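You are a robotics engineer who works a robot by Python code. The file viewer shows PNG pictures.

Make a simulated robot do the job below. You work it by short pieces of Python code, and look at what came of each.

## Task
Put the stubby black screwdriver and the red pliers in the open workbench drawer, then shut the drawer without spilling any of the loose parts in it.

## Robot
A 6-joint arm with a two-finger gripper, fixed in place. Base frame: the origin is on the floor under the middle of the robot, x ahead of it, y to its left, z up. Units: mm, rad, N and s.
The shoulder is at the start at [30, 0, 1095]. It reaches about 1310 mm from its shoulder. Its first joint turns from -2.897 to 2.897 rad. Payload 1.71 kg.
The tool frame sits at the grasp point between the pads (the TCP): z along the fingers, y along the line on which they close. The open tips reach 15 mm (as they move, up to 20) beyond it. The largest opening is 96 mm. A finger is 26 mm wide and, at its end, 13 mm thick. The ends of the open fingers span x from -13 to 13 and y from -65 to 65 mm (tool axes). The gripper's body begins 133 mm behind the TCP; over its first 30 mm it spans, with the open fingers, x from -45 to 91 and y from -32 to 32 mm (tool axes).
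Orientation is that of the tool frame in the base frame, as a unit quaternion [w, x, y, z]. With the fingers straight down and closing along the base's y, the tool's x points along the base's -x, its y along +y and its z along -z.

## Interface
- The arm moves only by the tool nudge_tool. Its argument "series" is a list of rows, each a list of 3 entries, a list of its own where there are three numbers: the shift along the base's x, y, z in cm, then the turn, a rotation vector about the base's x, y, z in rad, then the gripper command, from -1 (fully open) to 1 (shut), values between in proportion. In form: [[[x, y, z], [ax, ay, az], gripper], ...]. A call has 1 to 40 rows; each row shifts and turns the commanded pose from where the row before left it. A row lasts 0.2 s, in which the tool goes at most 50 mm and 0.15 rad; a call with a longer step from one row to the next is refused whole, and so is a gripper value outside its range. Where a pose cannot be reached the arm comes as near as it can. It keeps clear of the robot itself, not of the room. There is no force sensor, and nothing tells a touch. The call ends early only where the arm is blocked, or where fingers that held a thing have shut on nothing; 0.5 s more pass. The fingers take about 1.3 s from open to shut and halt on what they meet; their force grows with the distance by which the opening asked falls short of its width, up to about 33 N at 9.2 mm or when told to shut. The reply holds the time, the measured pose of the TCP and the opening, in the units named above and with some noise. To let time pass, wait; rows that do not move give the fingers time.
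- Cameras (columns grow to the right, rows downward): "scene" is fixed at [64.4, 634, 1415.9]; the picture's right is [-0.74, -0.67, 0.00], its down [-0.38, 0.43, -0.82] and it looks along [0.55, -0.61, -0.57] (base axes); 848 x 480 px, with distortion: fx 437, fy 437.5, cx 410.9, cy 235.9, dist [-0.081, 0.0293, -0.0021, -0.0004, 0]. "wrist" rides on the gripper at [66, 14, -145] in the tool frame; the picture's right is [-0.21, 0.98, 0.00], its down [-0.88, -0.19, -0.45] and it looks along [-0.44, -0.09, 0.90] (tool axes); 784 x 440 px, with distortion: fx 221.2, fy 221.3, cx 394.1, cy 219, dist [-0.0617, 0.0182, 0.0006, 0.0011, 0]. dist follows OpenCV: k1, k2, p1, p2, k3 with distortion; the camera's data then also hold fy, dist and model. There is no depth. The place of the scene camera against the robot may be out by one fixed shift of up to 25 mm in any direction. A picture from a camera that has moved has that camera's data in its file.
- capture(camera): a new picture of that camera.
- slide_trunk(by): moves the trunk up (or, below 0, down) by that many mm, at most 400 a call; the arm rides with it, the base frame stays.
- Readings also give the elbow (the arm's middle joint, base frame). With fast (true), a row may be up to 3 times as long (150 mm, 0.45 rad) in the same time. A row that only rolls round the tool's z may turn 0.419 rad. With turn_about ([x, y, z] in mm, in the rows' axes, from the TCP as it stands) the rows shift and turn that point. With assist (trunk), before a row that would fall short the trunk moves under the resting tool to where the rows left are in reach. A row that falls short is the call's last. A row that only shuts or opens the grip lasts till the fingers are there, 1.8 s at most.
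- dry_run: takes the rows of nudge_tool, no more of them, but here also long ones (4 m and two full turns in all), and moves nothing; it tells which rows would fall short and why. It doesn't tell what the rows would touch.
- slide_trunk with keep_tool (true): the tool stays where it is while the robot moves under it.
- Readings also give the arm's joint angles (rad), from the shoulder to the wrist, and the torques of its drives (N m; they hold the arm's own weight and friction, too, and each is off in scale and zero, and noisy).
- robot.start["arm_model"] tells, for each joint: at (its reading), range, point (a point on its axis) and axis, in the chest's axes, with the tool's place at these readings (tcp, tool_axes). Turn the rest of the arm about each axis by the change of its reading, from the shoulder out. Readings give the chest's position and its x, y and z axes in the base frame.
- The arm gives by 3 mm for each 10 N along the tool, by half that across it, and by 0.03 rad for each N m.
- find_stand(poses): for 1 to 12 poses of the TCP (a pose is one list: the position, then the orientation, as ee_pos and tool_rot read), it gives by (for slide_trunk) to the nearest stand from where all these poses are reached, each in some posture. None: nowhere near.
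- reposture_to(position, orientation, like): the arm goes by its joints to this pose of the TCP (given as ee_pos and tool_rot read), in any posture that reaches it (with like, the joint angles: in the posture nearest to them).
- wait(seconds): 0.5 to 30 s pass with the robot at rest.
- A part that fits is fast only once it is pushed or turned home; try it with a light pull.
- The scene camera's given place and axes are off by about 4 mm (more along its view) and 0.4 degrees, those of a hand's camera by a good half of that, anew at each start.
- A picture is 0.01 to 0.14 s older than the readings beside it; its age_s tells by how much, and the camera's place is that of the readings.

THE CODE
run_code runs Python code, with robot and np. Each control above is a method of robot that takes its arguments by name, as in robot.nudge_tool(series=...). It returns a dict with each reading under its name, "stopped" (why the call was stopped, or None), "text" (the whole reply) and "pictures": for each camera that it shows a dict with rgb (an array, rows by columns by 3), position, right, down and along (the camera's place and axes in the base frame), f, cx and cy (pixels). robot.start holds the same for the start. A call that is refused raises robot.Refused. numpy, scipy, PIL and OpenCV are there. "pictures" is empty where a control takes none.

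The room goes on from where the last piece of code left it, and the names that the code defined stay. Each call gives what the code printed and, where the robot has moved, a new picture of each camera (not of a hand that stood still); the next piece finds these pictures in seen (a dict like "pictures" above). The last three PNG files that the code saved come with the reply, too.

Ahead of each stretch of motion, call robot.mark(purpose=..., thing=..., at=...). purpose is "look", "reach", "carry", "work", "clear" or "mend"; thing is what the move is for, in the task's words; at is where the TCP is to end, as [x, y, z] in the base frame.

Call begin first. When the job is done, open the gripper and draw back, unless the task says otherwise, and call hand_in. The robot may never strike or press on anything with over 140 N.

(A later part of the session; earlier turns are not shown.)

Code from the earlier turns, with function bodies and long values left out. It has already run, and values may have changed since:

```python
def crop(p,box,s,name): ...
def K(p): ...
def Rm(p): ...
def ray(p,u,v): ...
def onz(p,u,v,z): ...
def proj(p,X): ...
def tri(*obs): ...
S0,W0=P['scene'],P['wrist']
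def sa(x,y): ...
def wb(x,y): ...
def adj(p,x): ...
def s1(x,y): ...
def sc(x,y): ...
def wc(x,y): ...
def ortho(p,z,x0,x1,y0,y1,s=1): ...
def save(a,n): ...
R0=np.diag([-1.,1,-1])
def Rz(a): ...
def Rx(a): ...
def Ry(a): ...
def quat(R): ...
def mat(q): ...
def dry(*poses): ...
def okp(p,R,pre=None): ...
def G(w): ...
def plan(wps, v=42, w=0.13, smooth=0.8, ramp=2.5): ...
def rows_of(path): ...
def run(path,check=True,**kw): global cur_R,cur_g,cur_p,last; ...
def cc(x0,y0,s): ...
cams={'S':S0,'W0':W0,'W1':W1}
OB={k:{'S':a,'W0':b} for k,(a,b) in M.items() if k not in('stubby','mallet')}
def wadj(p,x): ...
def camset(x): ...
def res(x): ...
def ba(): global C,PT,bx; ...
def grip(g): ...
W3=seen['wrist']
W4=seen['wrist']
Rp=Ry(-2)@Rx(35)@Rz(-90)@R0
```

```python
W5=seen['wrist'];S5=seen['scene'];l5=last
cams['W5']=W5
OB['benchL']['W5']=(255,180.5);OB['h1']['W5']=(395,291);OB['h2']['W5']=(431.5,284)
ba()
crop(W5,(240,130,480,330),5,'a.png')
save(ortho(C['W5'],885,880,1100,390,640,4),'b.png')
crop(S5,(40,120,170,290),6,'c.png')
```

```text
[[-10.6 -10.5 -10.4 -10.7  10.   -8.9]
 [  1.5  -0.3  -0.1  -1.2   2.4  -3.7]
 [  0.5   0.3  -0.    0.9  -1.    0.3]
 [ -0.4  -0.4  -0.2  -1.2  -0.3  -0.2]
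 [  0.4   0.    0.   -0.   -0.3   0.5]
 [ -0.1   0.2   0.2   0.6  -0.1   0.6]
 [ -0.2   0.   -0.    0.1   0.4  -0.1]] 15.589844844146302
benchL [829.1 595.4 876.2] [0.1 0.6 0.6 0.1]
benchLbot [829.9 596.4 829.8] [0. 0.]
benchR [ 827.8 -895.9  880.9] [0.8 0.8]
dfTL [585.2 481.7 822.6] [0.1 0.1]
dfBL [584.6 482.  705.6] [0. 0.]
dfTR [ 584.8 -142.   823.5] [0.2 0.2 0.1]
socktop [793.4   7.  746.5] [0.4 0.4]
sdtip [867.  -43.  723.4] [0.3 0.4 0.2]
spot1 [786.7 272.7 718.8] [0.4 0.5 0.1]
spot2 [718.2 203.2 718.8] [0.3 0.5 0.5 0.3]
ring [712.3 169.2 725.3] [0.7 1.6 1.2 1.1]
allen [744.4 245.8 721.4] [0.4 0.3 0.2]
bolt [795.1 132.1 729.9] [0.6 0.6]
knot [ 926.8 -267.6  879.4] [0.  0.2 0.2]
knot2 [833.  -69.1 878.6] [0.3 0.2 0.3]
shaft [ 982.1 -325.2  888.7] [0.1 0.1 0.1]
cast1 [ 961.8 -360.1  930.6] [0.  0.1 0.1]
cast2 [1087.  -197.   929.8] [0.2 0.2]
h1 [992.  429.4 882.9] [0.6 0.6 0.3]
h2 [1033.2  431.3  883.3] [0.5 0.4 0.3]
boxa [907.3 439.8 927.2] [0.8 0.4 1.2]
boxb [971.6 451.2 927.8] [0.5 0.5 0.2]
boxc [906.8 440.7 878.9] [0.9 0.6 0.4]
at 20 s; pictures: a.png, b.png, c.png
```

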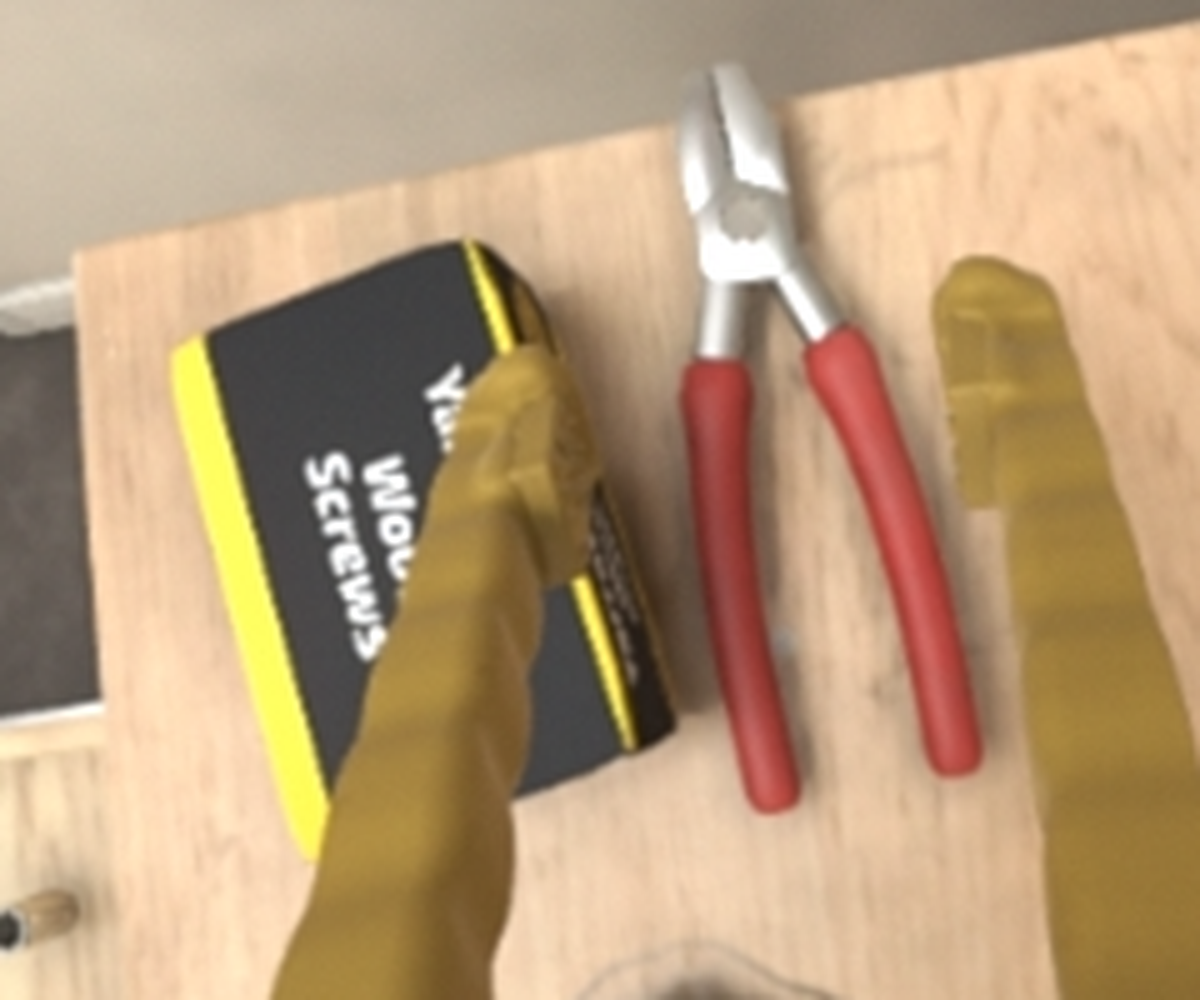

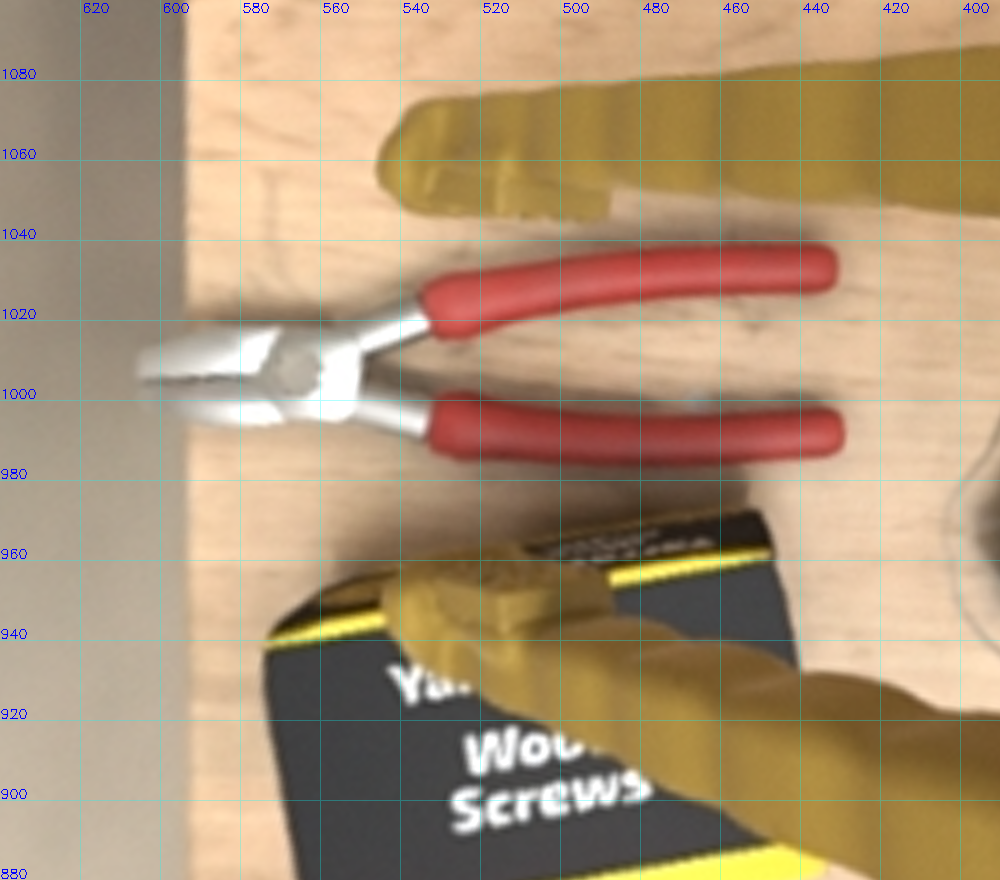

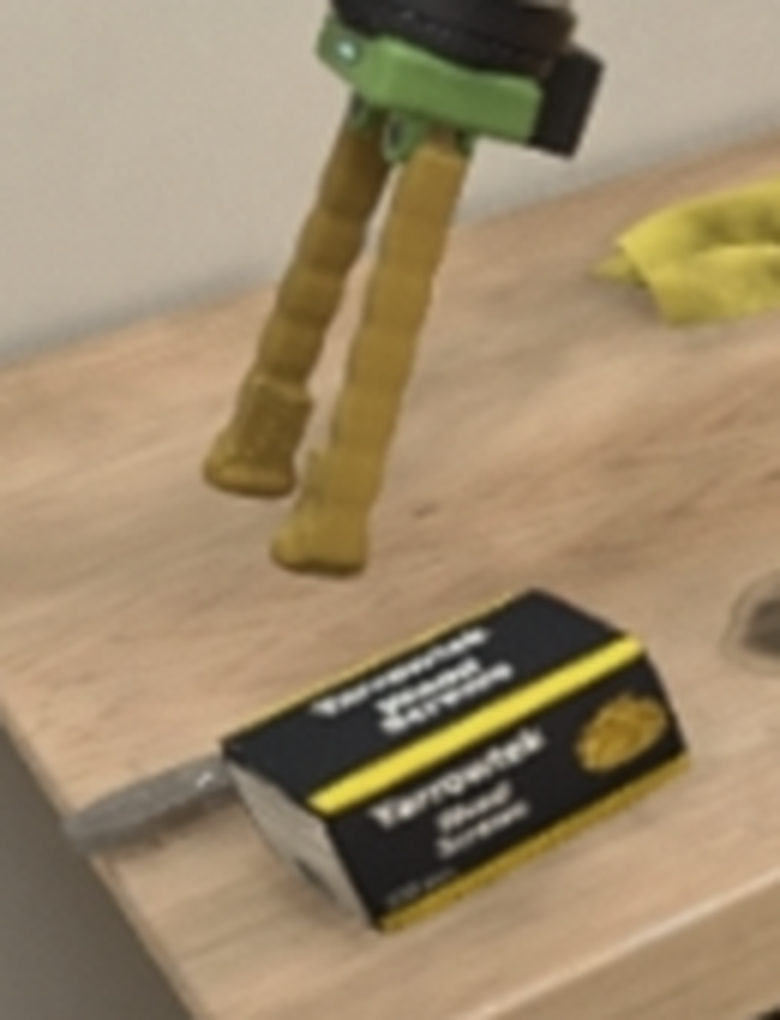

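```python
Rp2=Rz(2)@Ry(-2)@Rx(25)@Rz(-90)@R0
run(plan([([1008,521,945],Rp2,G(56),20),([1008,521,899],Rp2,G(56),14)],smooth=.5));
```

```text
8 rows; clock: 22.7
ee_pos: [1006.4, 518.0, 902.7]
tool_rot: [-0.143, 0.677, 0.703, 0.164]
grip_width: 55.4
joint angles: [-0.407, 1.323, 0.0, 1.728, 0.394, 1.37, 1.895]
joint torques: [-0.21, -56.34, 0.31, -17.06, 0.46, -0.2, -0.01]
elbow: [476.6, 187.6, 1218.2]
joints allow a turn about the tool's z of: [1.047, -4.887]
trunk travel left (down, up): [-262.0, 128.0]
chest position: [16.9, 0.1, 1095.1]
chest axes: [[0.9999, 0.0, -0.0159], [0.0, 1.0, -0.0001], [0.0159, 0.0001, 0.9999]]
stopped None err [-1.6 -3.   3.7] [ 1.  -2.  -5.4]
at 23 s; pictures: scene, wrist
```

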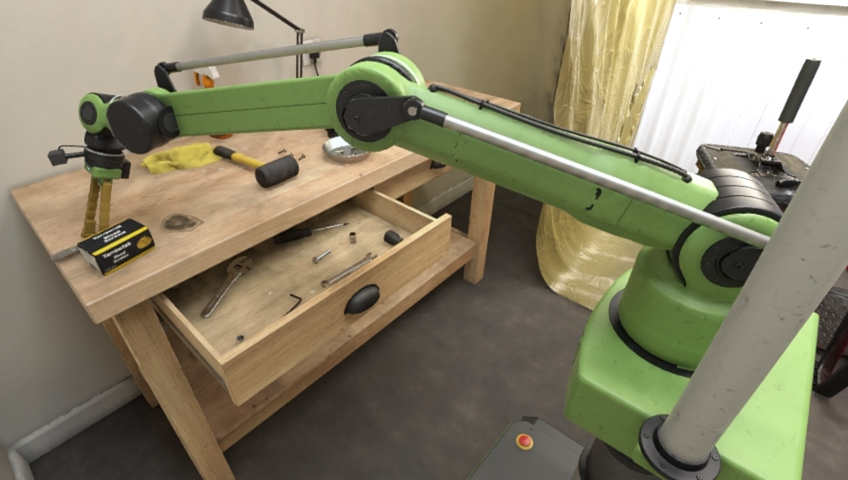

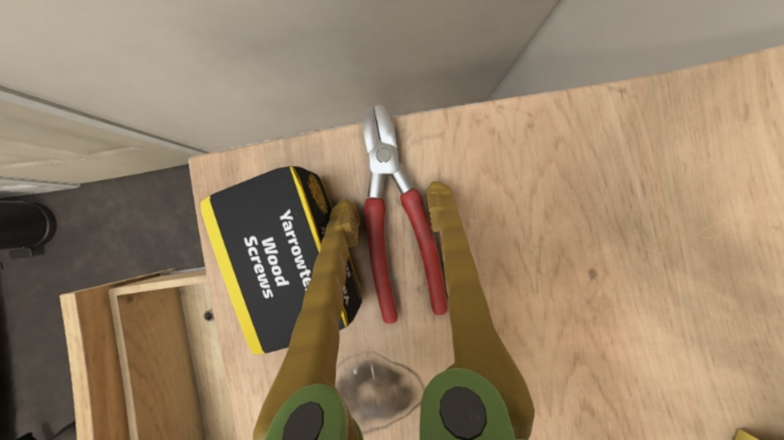

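```python
W6=seen['wrist'];W6a=wadj(W6,bx[6:12])
a5=cc(240,130,5)
print('pivot',tri((C['W5'],*a5(746,212)),(W6a,383.5,155)))
print('knot',tri((C['W5'],544,254),(W6a,592,273.5)))
print('corner',tri((C['W5'],255,180.5),(W6a,188,158.5)))
print(onz(W6a,383.5,155,888),onz(C['W5'],*a5(746,212),888))
crop(W6,(290,90,490,330),5,'a.png')
save(ortho(W6a,885,880,1100,390,640,4),'b.png')
```

```text
pivot (array([1008.3,  560. ,  903.3]), array([0.2, 0.2]))
knot (array([1165.5,  441.7,  875.4]), array([0.1, 0.1]))
corner (array([829.3, 595.8, 877.3]), array([0.8, 0.8]))
[1007.2  564.2  888. ] [1007.8  565.8  888. ]
at 23 s; pictures: a.png, b.png
```

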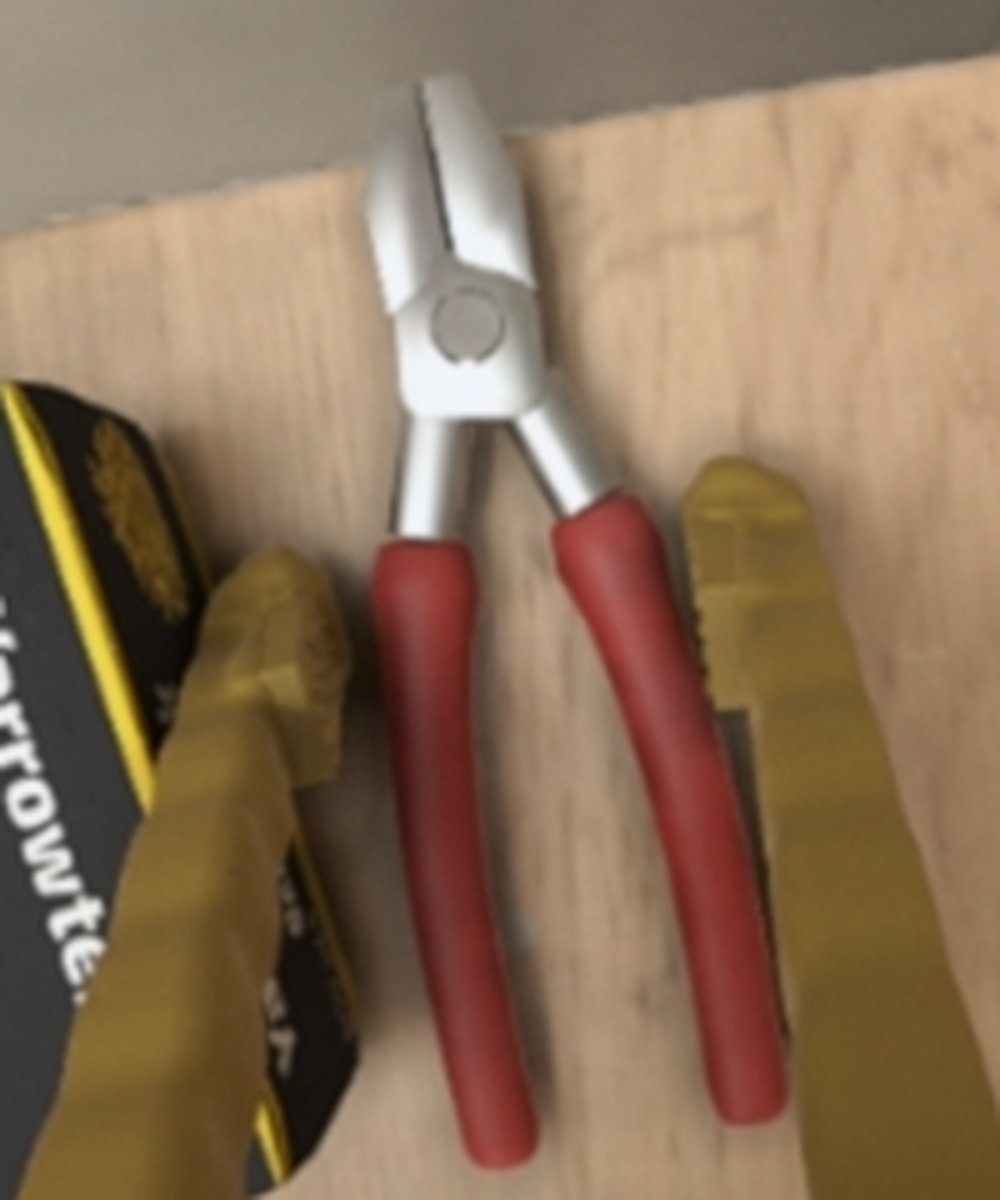

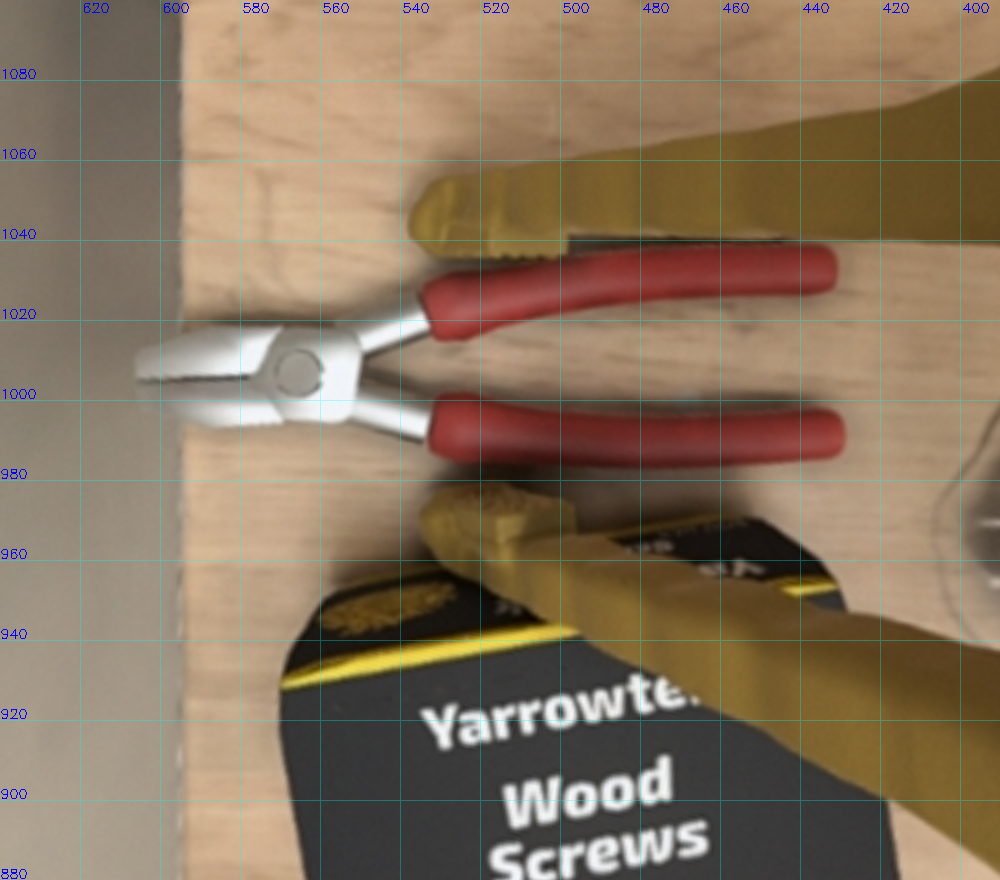

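```python
q=np.array([1009.5,522.5,896.])
run([(q,Rp2,G(56)),(q,Rp2,G(56)),(q,Rp2,1.)]);
```

```text
NOT RUN would fall short: row 1 (row 1: joint 2 at its end (1 is at the shoulder); short by 4.0 mm and 0.0 rad; no clear posture reaches the last pose from here; it does with the tool turned by [0.384, -0.314, -0.14] rad about the base axes; with assist the robot looks for a place from which the rows are in reach)
at 23 s; pictures: scene, wrist
```

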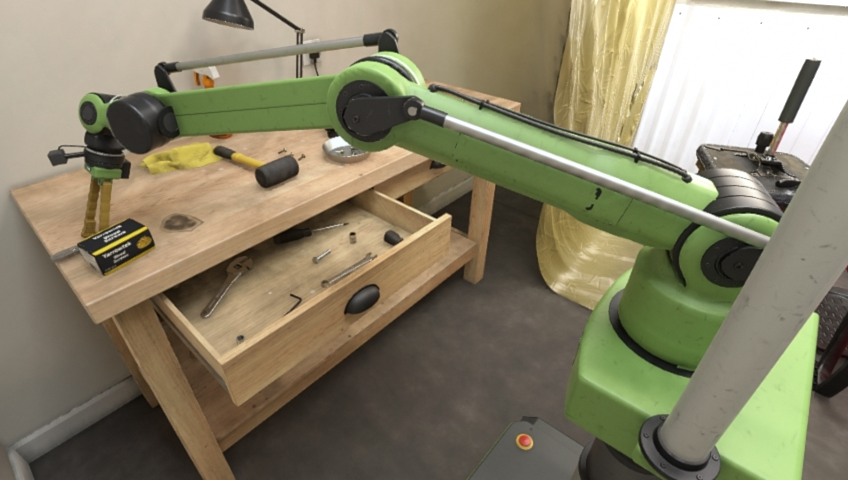

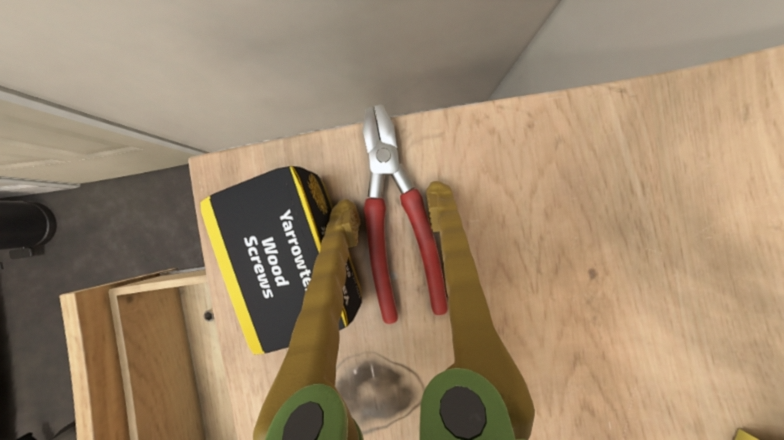

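```python
for lean,tilt in[(27,2),(28,2),(29,2),(30,2),(28,3)]:
    R=Rz(2)@Ry(-tilt)@Rx(lean)@Rz(-90)@R0
    for q in ([1009,521,896.],[1012,523,896.]):
        print(lean,tilt,q,robot.dry_run(series=rows_of([(np.array(q),R,G(56))]))['text'][:110])
```

```text
27 2 [1009, 521, 896.0] every row is in reach
27 2 [1012, 523, 896.0] would fall short: row 1 (row 1: joint 2 at its end (1 is at the shoulder); short by 6.0 mm and 0.035 rad; no c
28 2 [1009, 521, 896.0] every row is in reach
28 2 [1012, 523, 896.0] every row is in reach
29 2 [1009, 521, 896.0] every row is in reach
29 2 [1012, 523, 896.0] every row is in reach
30 2 [1009, 521, 896.0] every row is in reach
30 2 [1012, 523, 896.0] every row is in reach
28 3 [1009, 521, 896.0] every row is in reach
28 3 [1012, 523, 896.0] every row is in reach
at 23 s; pictures: scene, wrist
```

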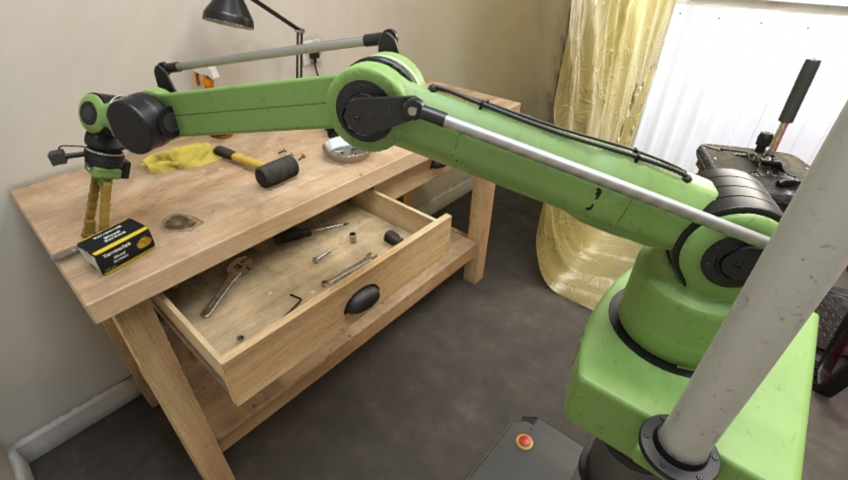

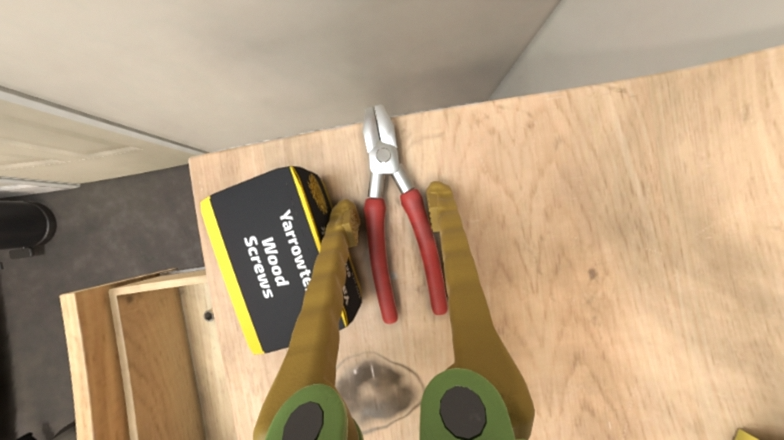

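```python
Rp3=Rz(2)@Ry(-2)@Rx(28)@Rz(-90)@R0
q=np.array([1009,520,895.5])
run([(q,Rp3,G(56)),(q,Rp3,G(56)),(q,Rp3,1.)]);
```

```text
3 rows; clock: 24.2
ee_pos: [1009.1, 518.0, 902.3]
tool_rot: [-0.166, 0.671, 0.7, 0.178]
grip_width: 48.2
joint angles: [-0.394, 1.333, 0.0, 1.731, 0.452, 1.37, 1.871]
joint torques: [1.86, -53.7, 0.08, -14.86, -0.61, -1.07, -0.17]
elbow: [478.6, 185.6, 1214.7]
joints allow a turn about the tool's z of: [1.047, -4.887]
trunk travel left (down, up): [-262.0, 128.0]
chest position: [16.3, -0.1, 1095.1]
chest axes: [[0.9999, 0.0, -0.0154], [0.0, 1.0, 0.0001], [0.0154, -0.0001, 0.9999]]
stopped None err [ 0.1 -2.   6.8] [2.2 8.5 0.8]
at 24 s; pictures: scene, wrist
```

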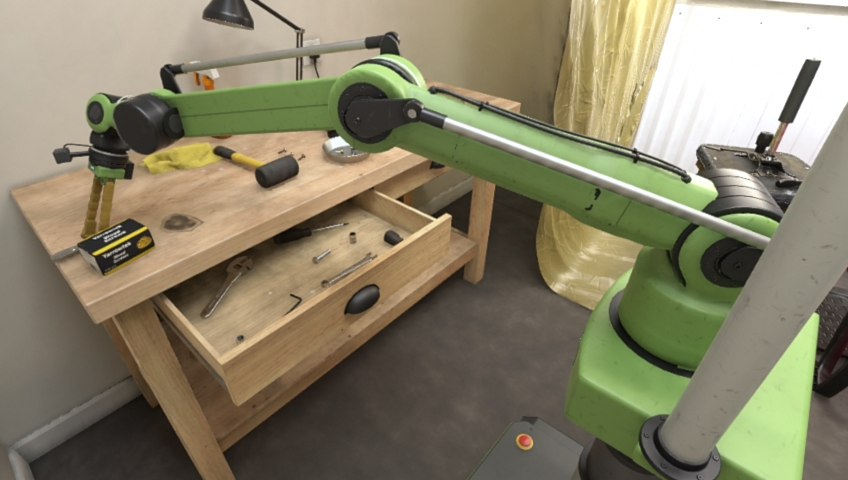

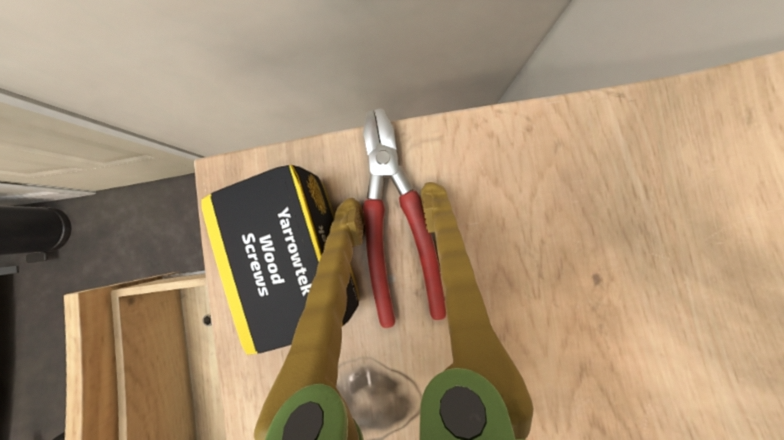

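```python
W7=seen['wrist']
robot.mark(purpose='carry',thing='red pliers',at=[775,340,744])
run(plan([([1010,519,912],Rp3,1,9),([1012,505,960],Rp3,1,22)],smooth=.4,ramp=2));
W8=robot.capture(camera='wrist')['pictures']['wrist']
crop(np.hstack([W7['rgb'][90:340,300:480],W8['rgb'][90:340,300:480]]),(0,0,360,250),4,'a.png')
```

```text
7 rows; clock: 26.3
ee_pos: [1014.0, 504.2, 961.6]
tool_rot: [-0.164, 0.67, 0.701, 0.18]
grip_width: 48.2
joint angles: [-0.38, 1.271, 0.0, 1.667, 0.454, 1.372, 1.857]
joint torques: [-0.36, -56.95, 0.22, -17.62, 0.78, -0.26, 0.02]
elbow: [474.7, 177.2, 1245.0]
joints allow a turn about the tool's z of: [1.047, -4.712]
trunk travel left (down, up): [-262.0, 128.0]
chest position: [17.0, 0.1, 1095.1]
chest axes: [[0.9999, 0.0, -0.0161], [0.0, 1.0, -0.0001], [0.0161, 0.0001, 0.9999]]
stopped None err [ 2.  -0.8  1.6] [2.3 2.4 2.2]
at 26 s; pictures: scene, wrist, a.png
```

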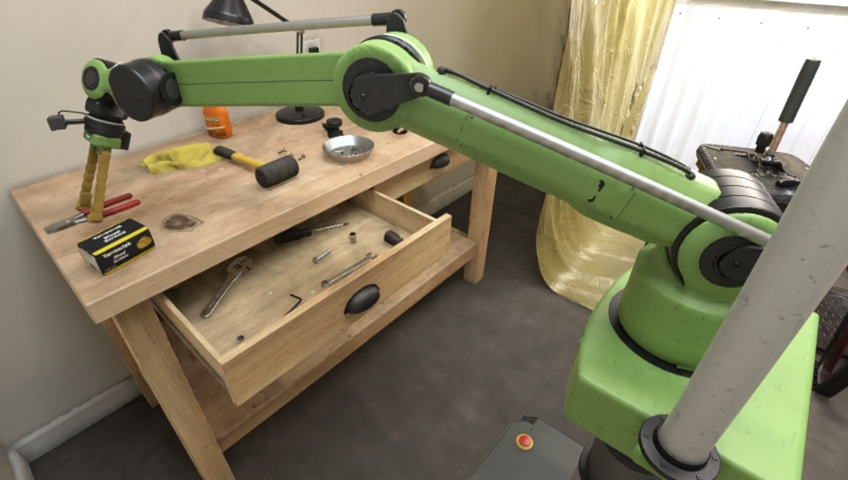

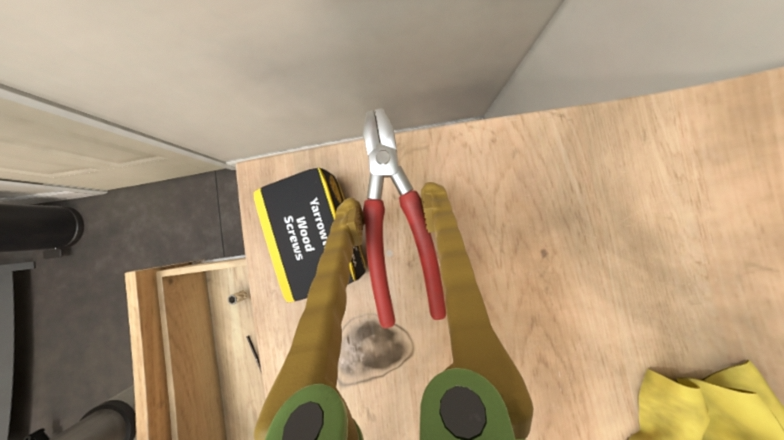

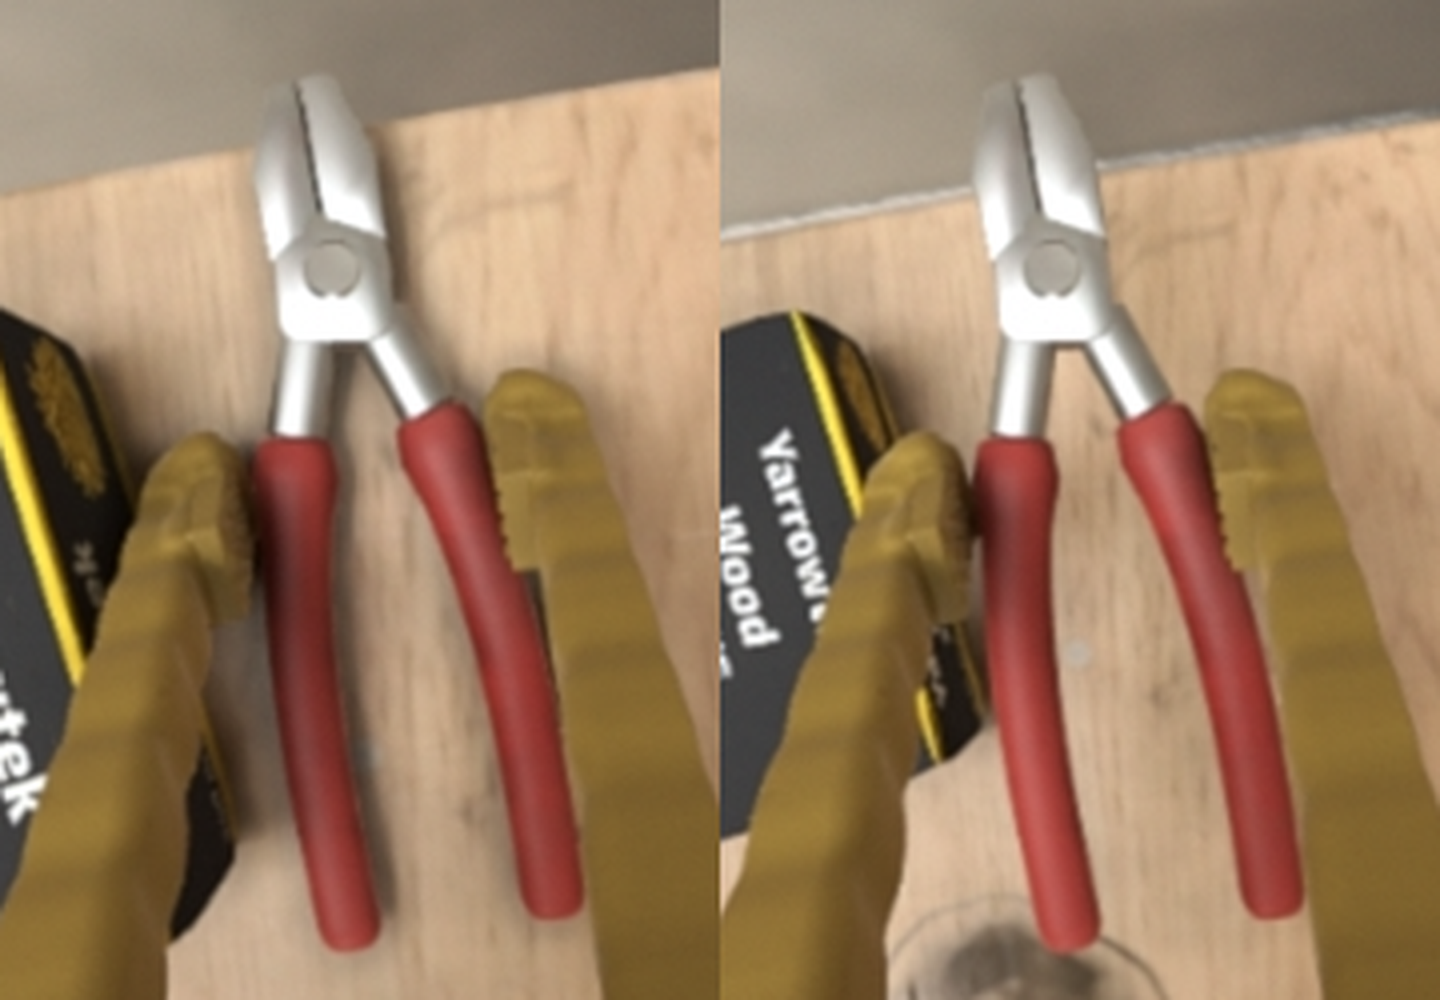

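```python
Rd=Rz(-2)@Rp3
run(plan([([975,455,985],Rp3,1),([775,355,965],Rd,1),([755,352,900],Rd,1),([755,352,805],Rd,1,30)],v=36,smooth=.7,ramp=3));
W9=robot.capture(camera='wrist')['pictures']['wrist']
save(ortho(wadj(W9,bx[6:12]),719,580,900,150,520,3),'a.png')
```

```text
17 rows; clock: 30.1
ee_pos: [755.7, 353.7, 807.1]
tool_rot: [-0.158, 0.683, 0.69, 0.182]
grip_width: 48.2
joint angles: [-0.325, 0.859, 0.0, 2.538, 0.452, 1.379, 1.838]
joint torques: [-0.2, -42.15, -0.03, -11.15, 0.7, -0.25, 0.06]
elbow: [386.0, 122.2, 1419.7]
joints allow a turn about the tool's z of: [1.047, -4.712]
trunk travel left (down, up): [-262.0, 128.0]
chest position: [16.9, 0.1, 1095.1]
chest axes: [[0.9999, 0.0, -0.016], [0.0, 1.0, -0.0002], [0.016, 0.0002, 0.9999]]
stopped None err [0.7 1.7 2.1] [-3.2 -0.4  1.3]
at 30 s; pictures: scene, wrist, a.png
```

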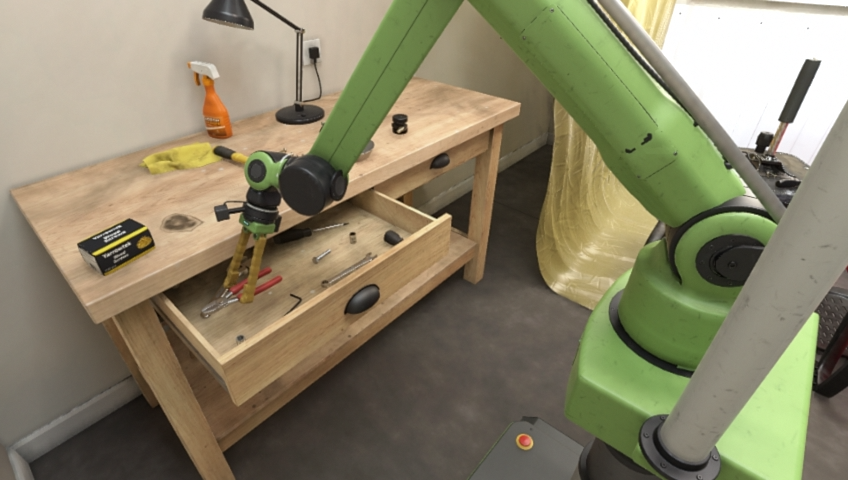

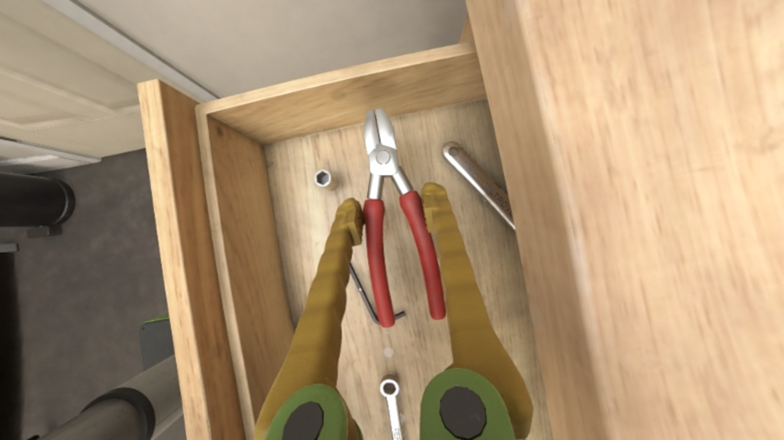

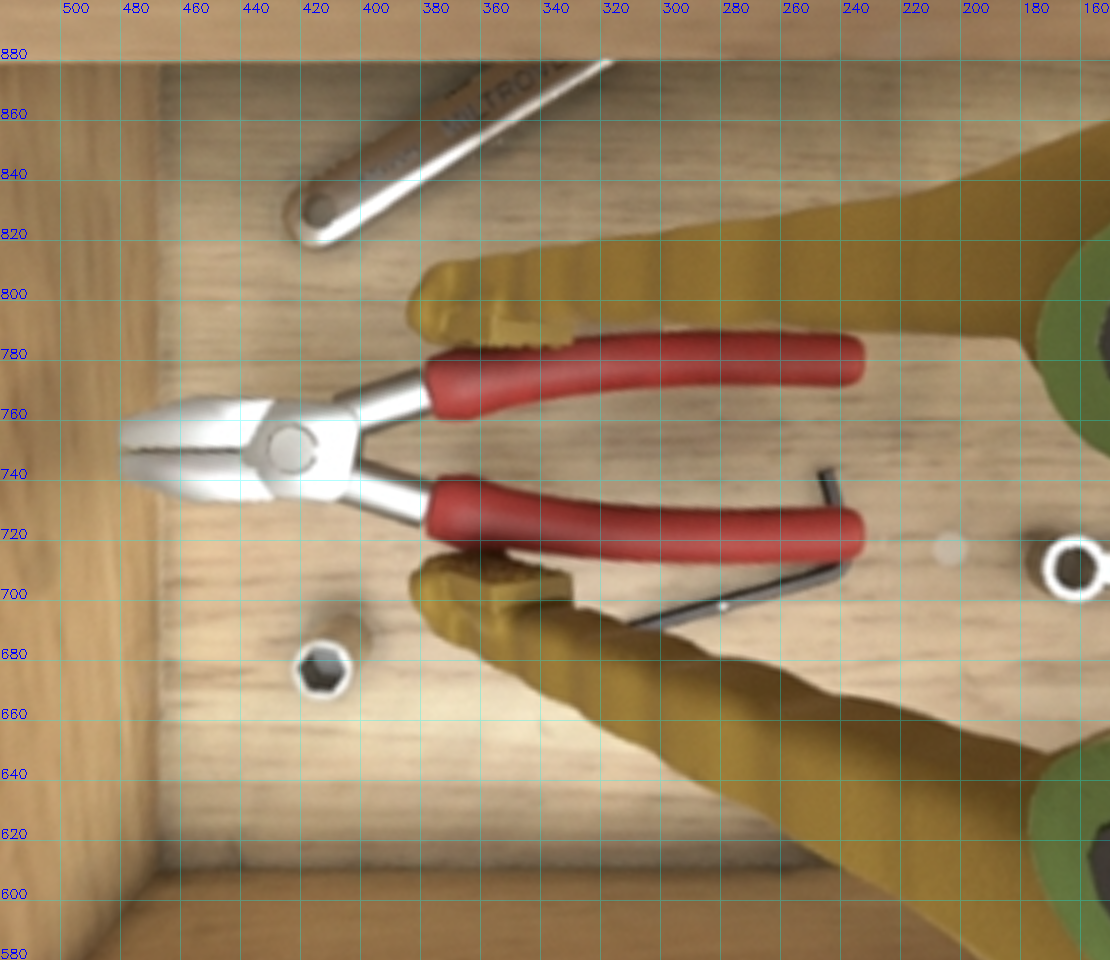

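```python
run(plan([([755,352,742],Rd,1)],v=18,ramp=3))
robot.mark(purpose='clear',thing='red pliers',at=[745,348,880])
grip(G(66));
```

```text
7 rows; clock: 31.8
ee_pos: [757.6, 351.2, 743.3]
tool_rot: [-0.158, 0.683, 0.69, 0.182]
grip_width: 48.2
joint angles: [-0.321, 0.97, 0.0, 2.62, 0.452, 1.381, 1.834]
joint torques: [-0.1, -43.44, -0.01, -9.97, 0.72, -0.32, 0.05]
elbow: [422.1, 128.0, 1377.7]
joints allow a turn about the tool's z of: [1.047, -4.712]
trunk travel left (down, up): [-262.0, 128.0]
chest position: [16.8, 0.1, 1095.1]
chest axes: [[0.9999, 0.0, -0.0159], [0.0, 1.0, -0.0001], [0.0159, 0.0001, 0.9999]]
stopped None err [ 2.6 -0.8  1.3] [-3.2 -0.4  1.3]
1 rows; clock: 32.6
ee_pos: [757.6, 351.1, 743.2]
tool_rot: [-0.159, 0.683, 0.69, 0.181]
grip_width: 66.1
joint angles: [-0.321, 0.97, 0.0, 2.62, 0.452, 1.381, 1.834]
joint torques: [-0.14, -42.52, 0.03, -9.09, 0.51, -0.28, 0.03]
elbow: [422.2, 127.4, 1378.0]
joints allow a turn about the tool's z of: [1.047, -4.712]
trunk travel left (down, up): [-262.0, 128.0]
chest position: [16.7, 0.0, 1095.1]
chest axes: [[0.9999, 0.0, -0.0158], [0.0, 1.0, -0.0001], [0.0158, 0.0001, 0.9999]]
stopped None err [ 2.6 -0.9  1.2] [-3.2  2.3  2. ]
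at 33 s; pictures: scene, wrist
```

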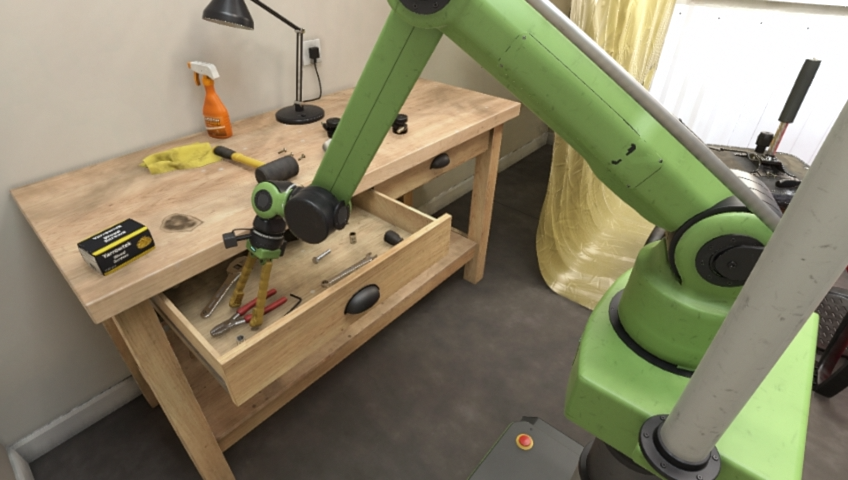

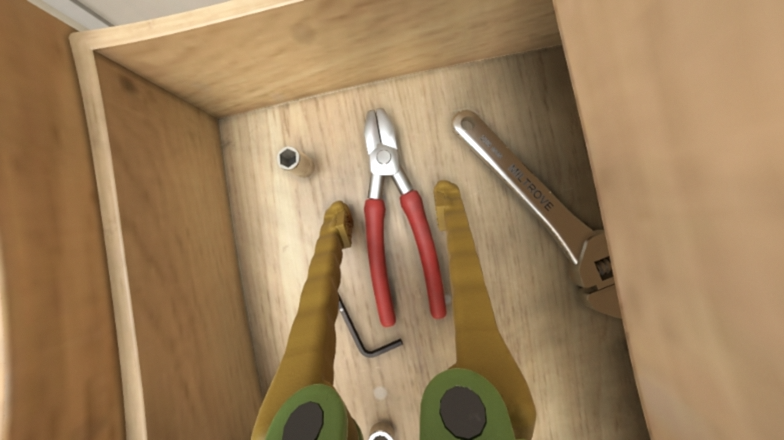

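```python
crop(W3,(0,270,400,440),3,'a.png')
crop(W0,(90,270,300,360),6,'b.png')
crop(S5,(340,110,530,290),6,'c.png')
print('nb handle left corner',tri((C['W3'],193,326),(C['W0'],*wc(138,220)),(C['S'],*cc(250,60,4)(722,435))))
print('own handle corners',tri((C['W0'],*wb(706,173)),(C['S'],*sa(860,578))))
def onx(p,u,v,x):
    o,d=ray(p,u,v); return o+d*(x-o[0])/d[0]
print(onx(C['W0'],*wb(530,210),585),onx(C['S'],*sa(940,466),585))
```

```text
nb handle left corner (array([ 896.5, -442.3,  741.1]), array([0.3, 1.3, 1. ]))
own handle corners (array([583.2, 220.6, 749. ]), array([0.7, 0.7]))
[585.  117.3 748.2] [585.  157.8 784.9]
at 33 s; pictures: a.png, b.png, c.png
```

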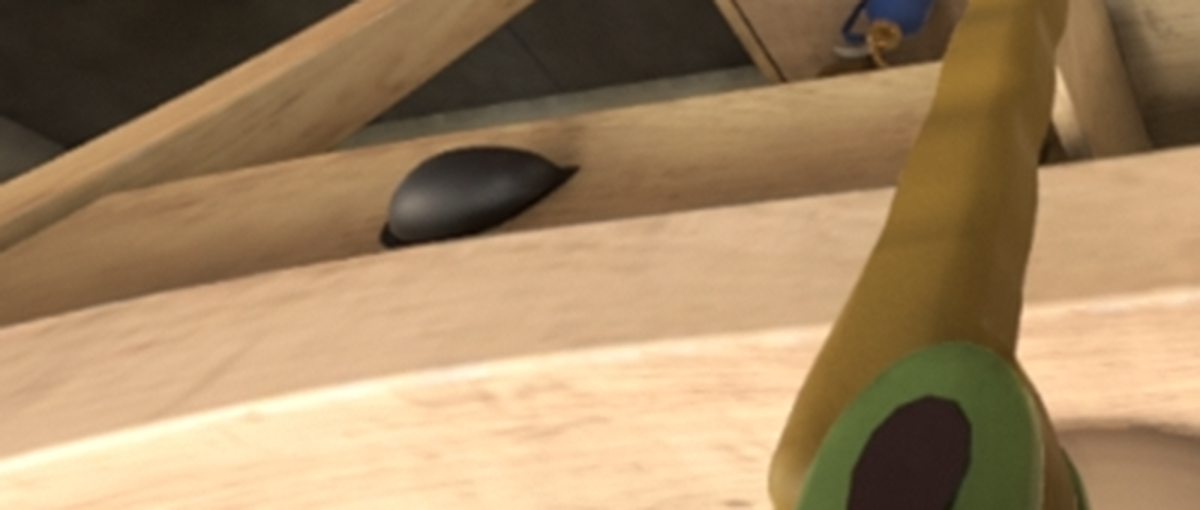

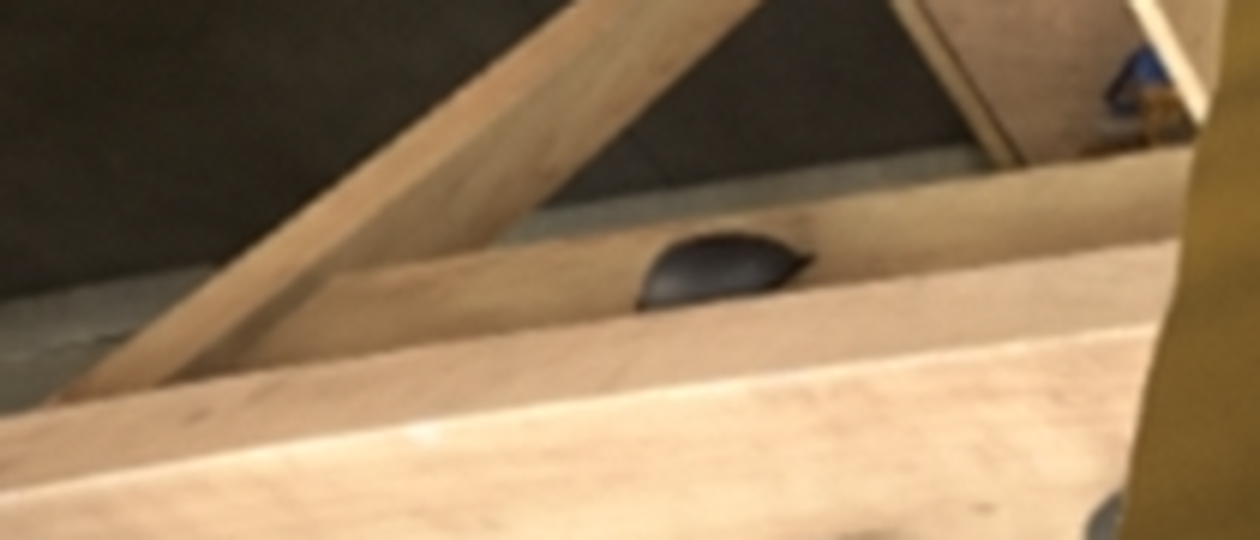

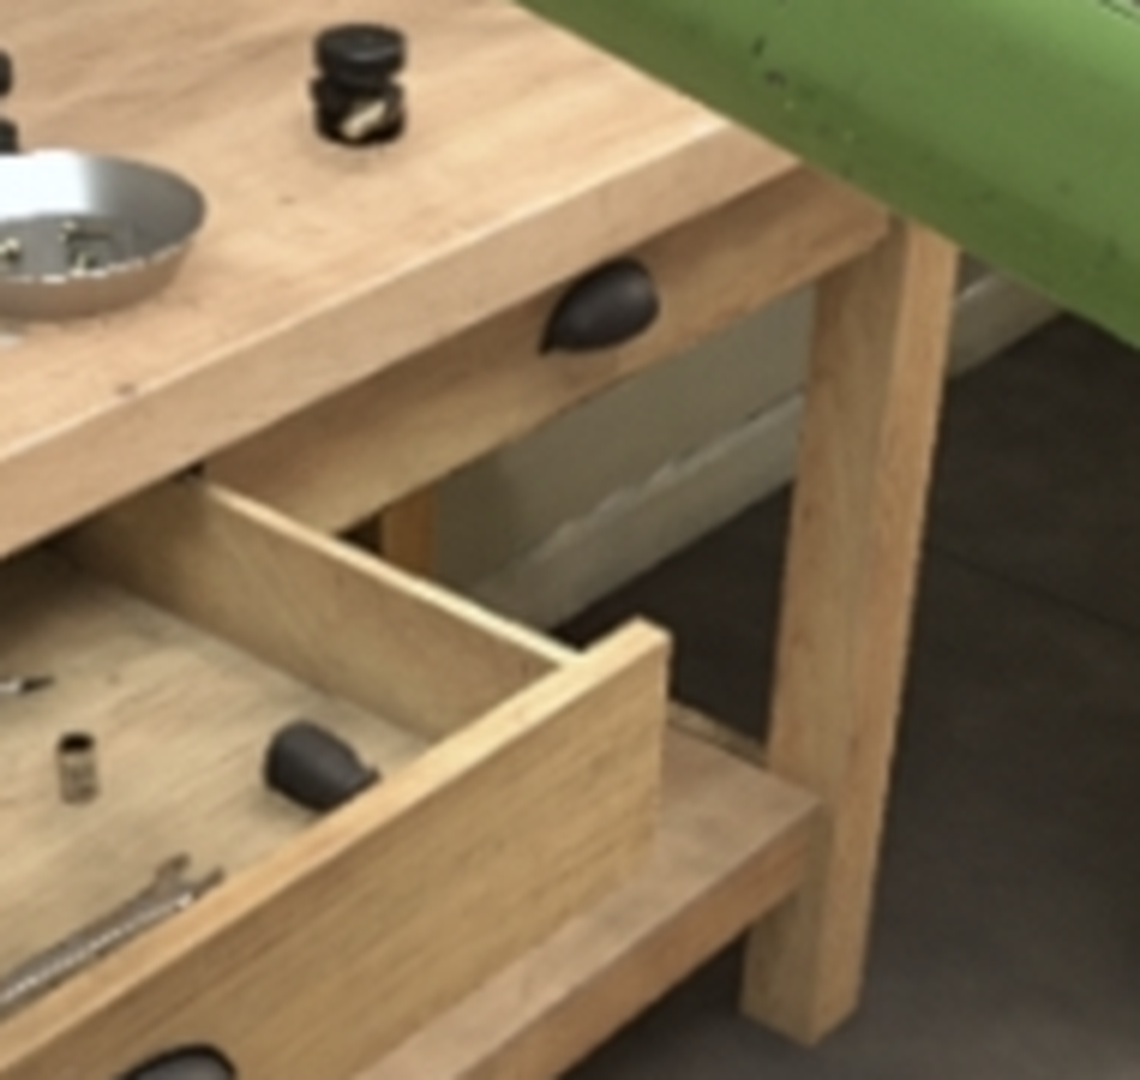

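```python
a3=cc(0,270,3)
print(onz(C['W3'],*a3(580,167),749),onz(C['W0'],*cc(90,270,6)(817,257),749),onz(C['S'],*cc(340,110,6)(541,353),749),onz(wadj(W4,bx[6:12]),133,391,749))
print('bottom edge',onz(C['W3'],*a3(900,67),706),onz(C['W3'],*a3(600,109),706),onz(wadj(W4,bx[6:12]),280,340,706),onz(wadj(W4,bx[6:12]),150,358,706))
print(tri((C['W3'],*a3(580,167)),(wadj(W4,bx[6:12]),133,391),(C['S'],*cc(340,110,6)(541,353))))
for th in(40,50,55,60,65):
    Rq=Ry(-th)@Rz(-90)@R0
    print(th,dry(([750,350,880],Rd),([560,270,880],Ry(-th*.7)@Rz(-90)@R0),([540,258,760],Rq),([700,258,760],Rq),([880,258,760],Rq))['text'])
```

```text
[ 886.6 -428.1  749. ] [ 887.3 -428.5  749. ] [ 886.9 -429.6  749. ] [ 888.6 -431.   749. ]
bottom edge [ 886.  -255.7  706. ] [ 885.8 -453.9  706. ] [ 884.  -248.1  706. ] [ 889.3 -460.   706. ]
(array([ 885.8, -427.2,  750.1]), array([0.5, 0.5, 0.6]))
40 would fall short: row 3, 4 (row 3: joint 3 at its end (1 is at the shoulder); short by 91.0 mm and 0.157 rad; another posture of the arm reaches the last pose; with assist the robot looks for a place from which the rows are in reach)
50 would fall short: row 3, 4, 5 (row 3: joint 3 at its end (1 is at the shoulder); short by 111.0 mm and 0.244 rad; another posture of the arm reaches the last pose; with assist the robot looks for a place from which the rows are in reach)
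55 would fall short: row 3, 4, 5 (row 3: joint 3 at its end (1 is at the shoulder); short by 120.0 mm and 0.279 rad; another posture of the arm reaches the last pose; with assist the robot looks for a place from which the rows are in reach)
60 would fall short: row 2, 3, 4, 5 (row 2: joint 3 at its end (1 is at the shoulder); short by 10.0 mm and 0.035 rad; another posture of the arm reaches the last pose; with assist the robot looks for a place from which the rows are in reach)
65 would fall short: row 2, 3, 4, 5 (row 2: joint 3 at its end (1 is at the shoulder); short by 21.0 mm and 0.087 rad; another posture of the arm reaches the last pose; with assist the robot looks for a place from which the rows are in reach)
at 33 s; pictures: scene, wrist
```

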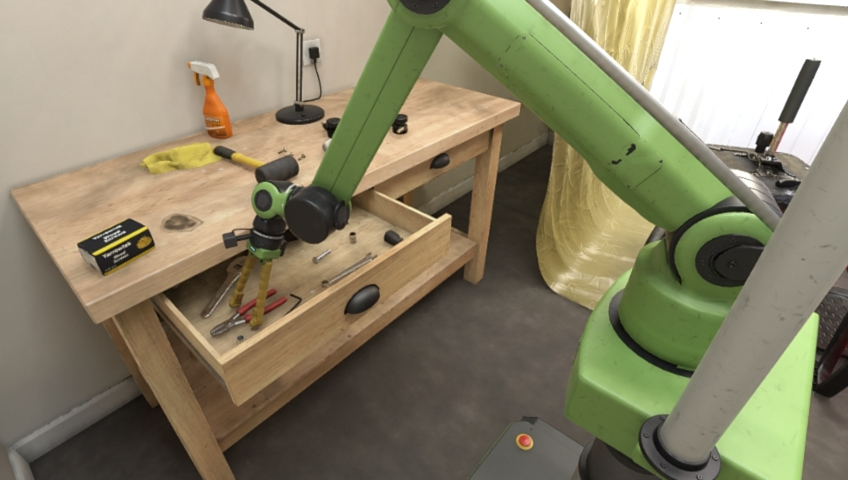

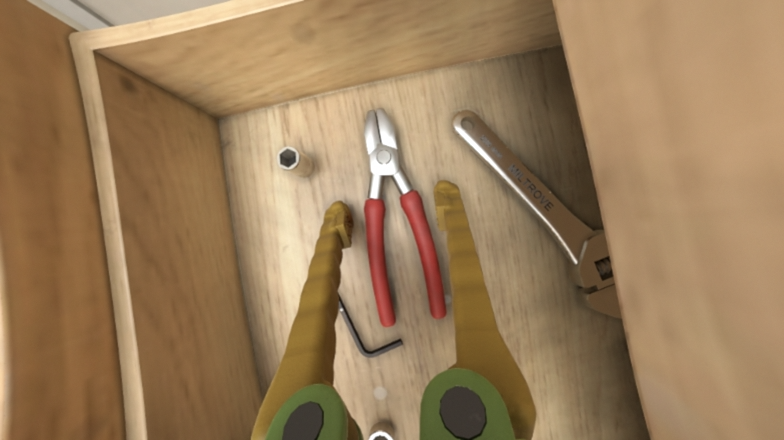

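```python
def Rpush(th): return Ry(-th)@Rz(-90)@R0
def tcp_for(xface,th,zc=752,y=258):
    t=np.radians(th); return np.array([xface-(20*np.sin(t)+12*np.cos(t)),y,zc+20*np.cos(t)-12*np.sin(t)])
for th in(15,20,25):
    print(th,tcp_for(565,th),dry(([750,350,880],Rd),([545,265,870],Rpush(th)),(tcp_for(565,th),Rpush(th)),(tcp_for(600,th),Rpush(th)),(tcp_for(700,40),Rpush(40)),(tcp_for(810,62),Rpush(62)),(tcp_for(895,62),Rpush(62)))['text'])
```

```text
15 [548.2 258.  768.2] would fall short: row 3, 5, 6, 7 (row 3: joint 3 at its end (1 is at the shoulder); short by 18.0 mm and 0.0 rad; another posture of the arm reaches the last pose; with assist the robot looks for a place from which the rows are in reach)
20 [546.9 258.  766.7] would fall short: row 3, 4, 5, 6, 7 (row 3: joint 3 at its end (1 is at the shoulder); short by 41.0 mm and 0.0 rad; another posture of the arm reaches the last pose; with assist the robot looks for a place from which the rows are in reach)
25 [545.7 258.  765.1] would fall short: row 3, 4, 5, 6, 7 (row 3: joint 3 at its end (1 is at the shoulder); short by 64.0 mm and 0.0 rad; another posture of the arm reaches the last pose; with assist the robot looks for a place from which the rows are in reach)
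at 33 s; pictures: scene, wrist
```

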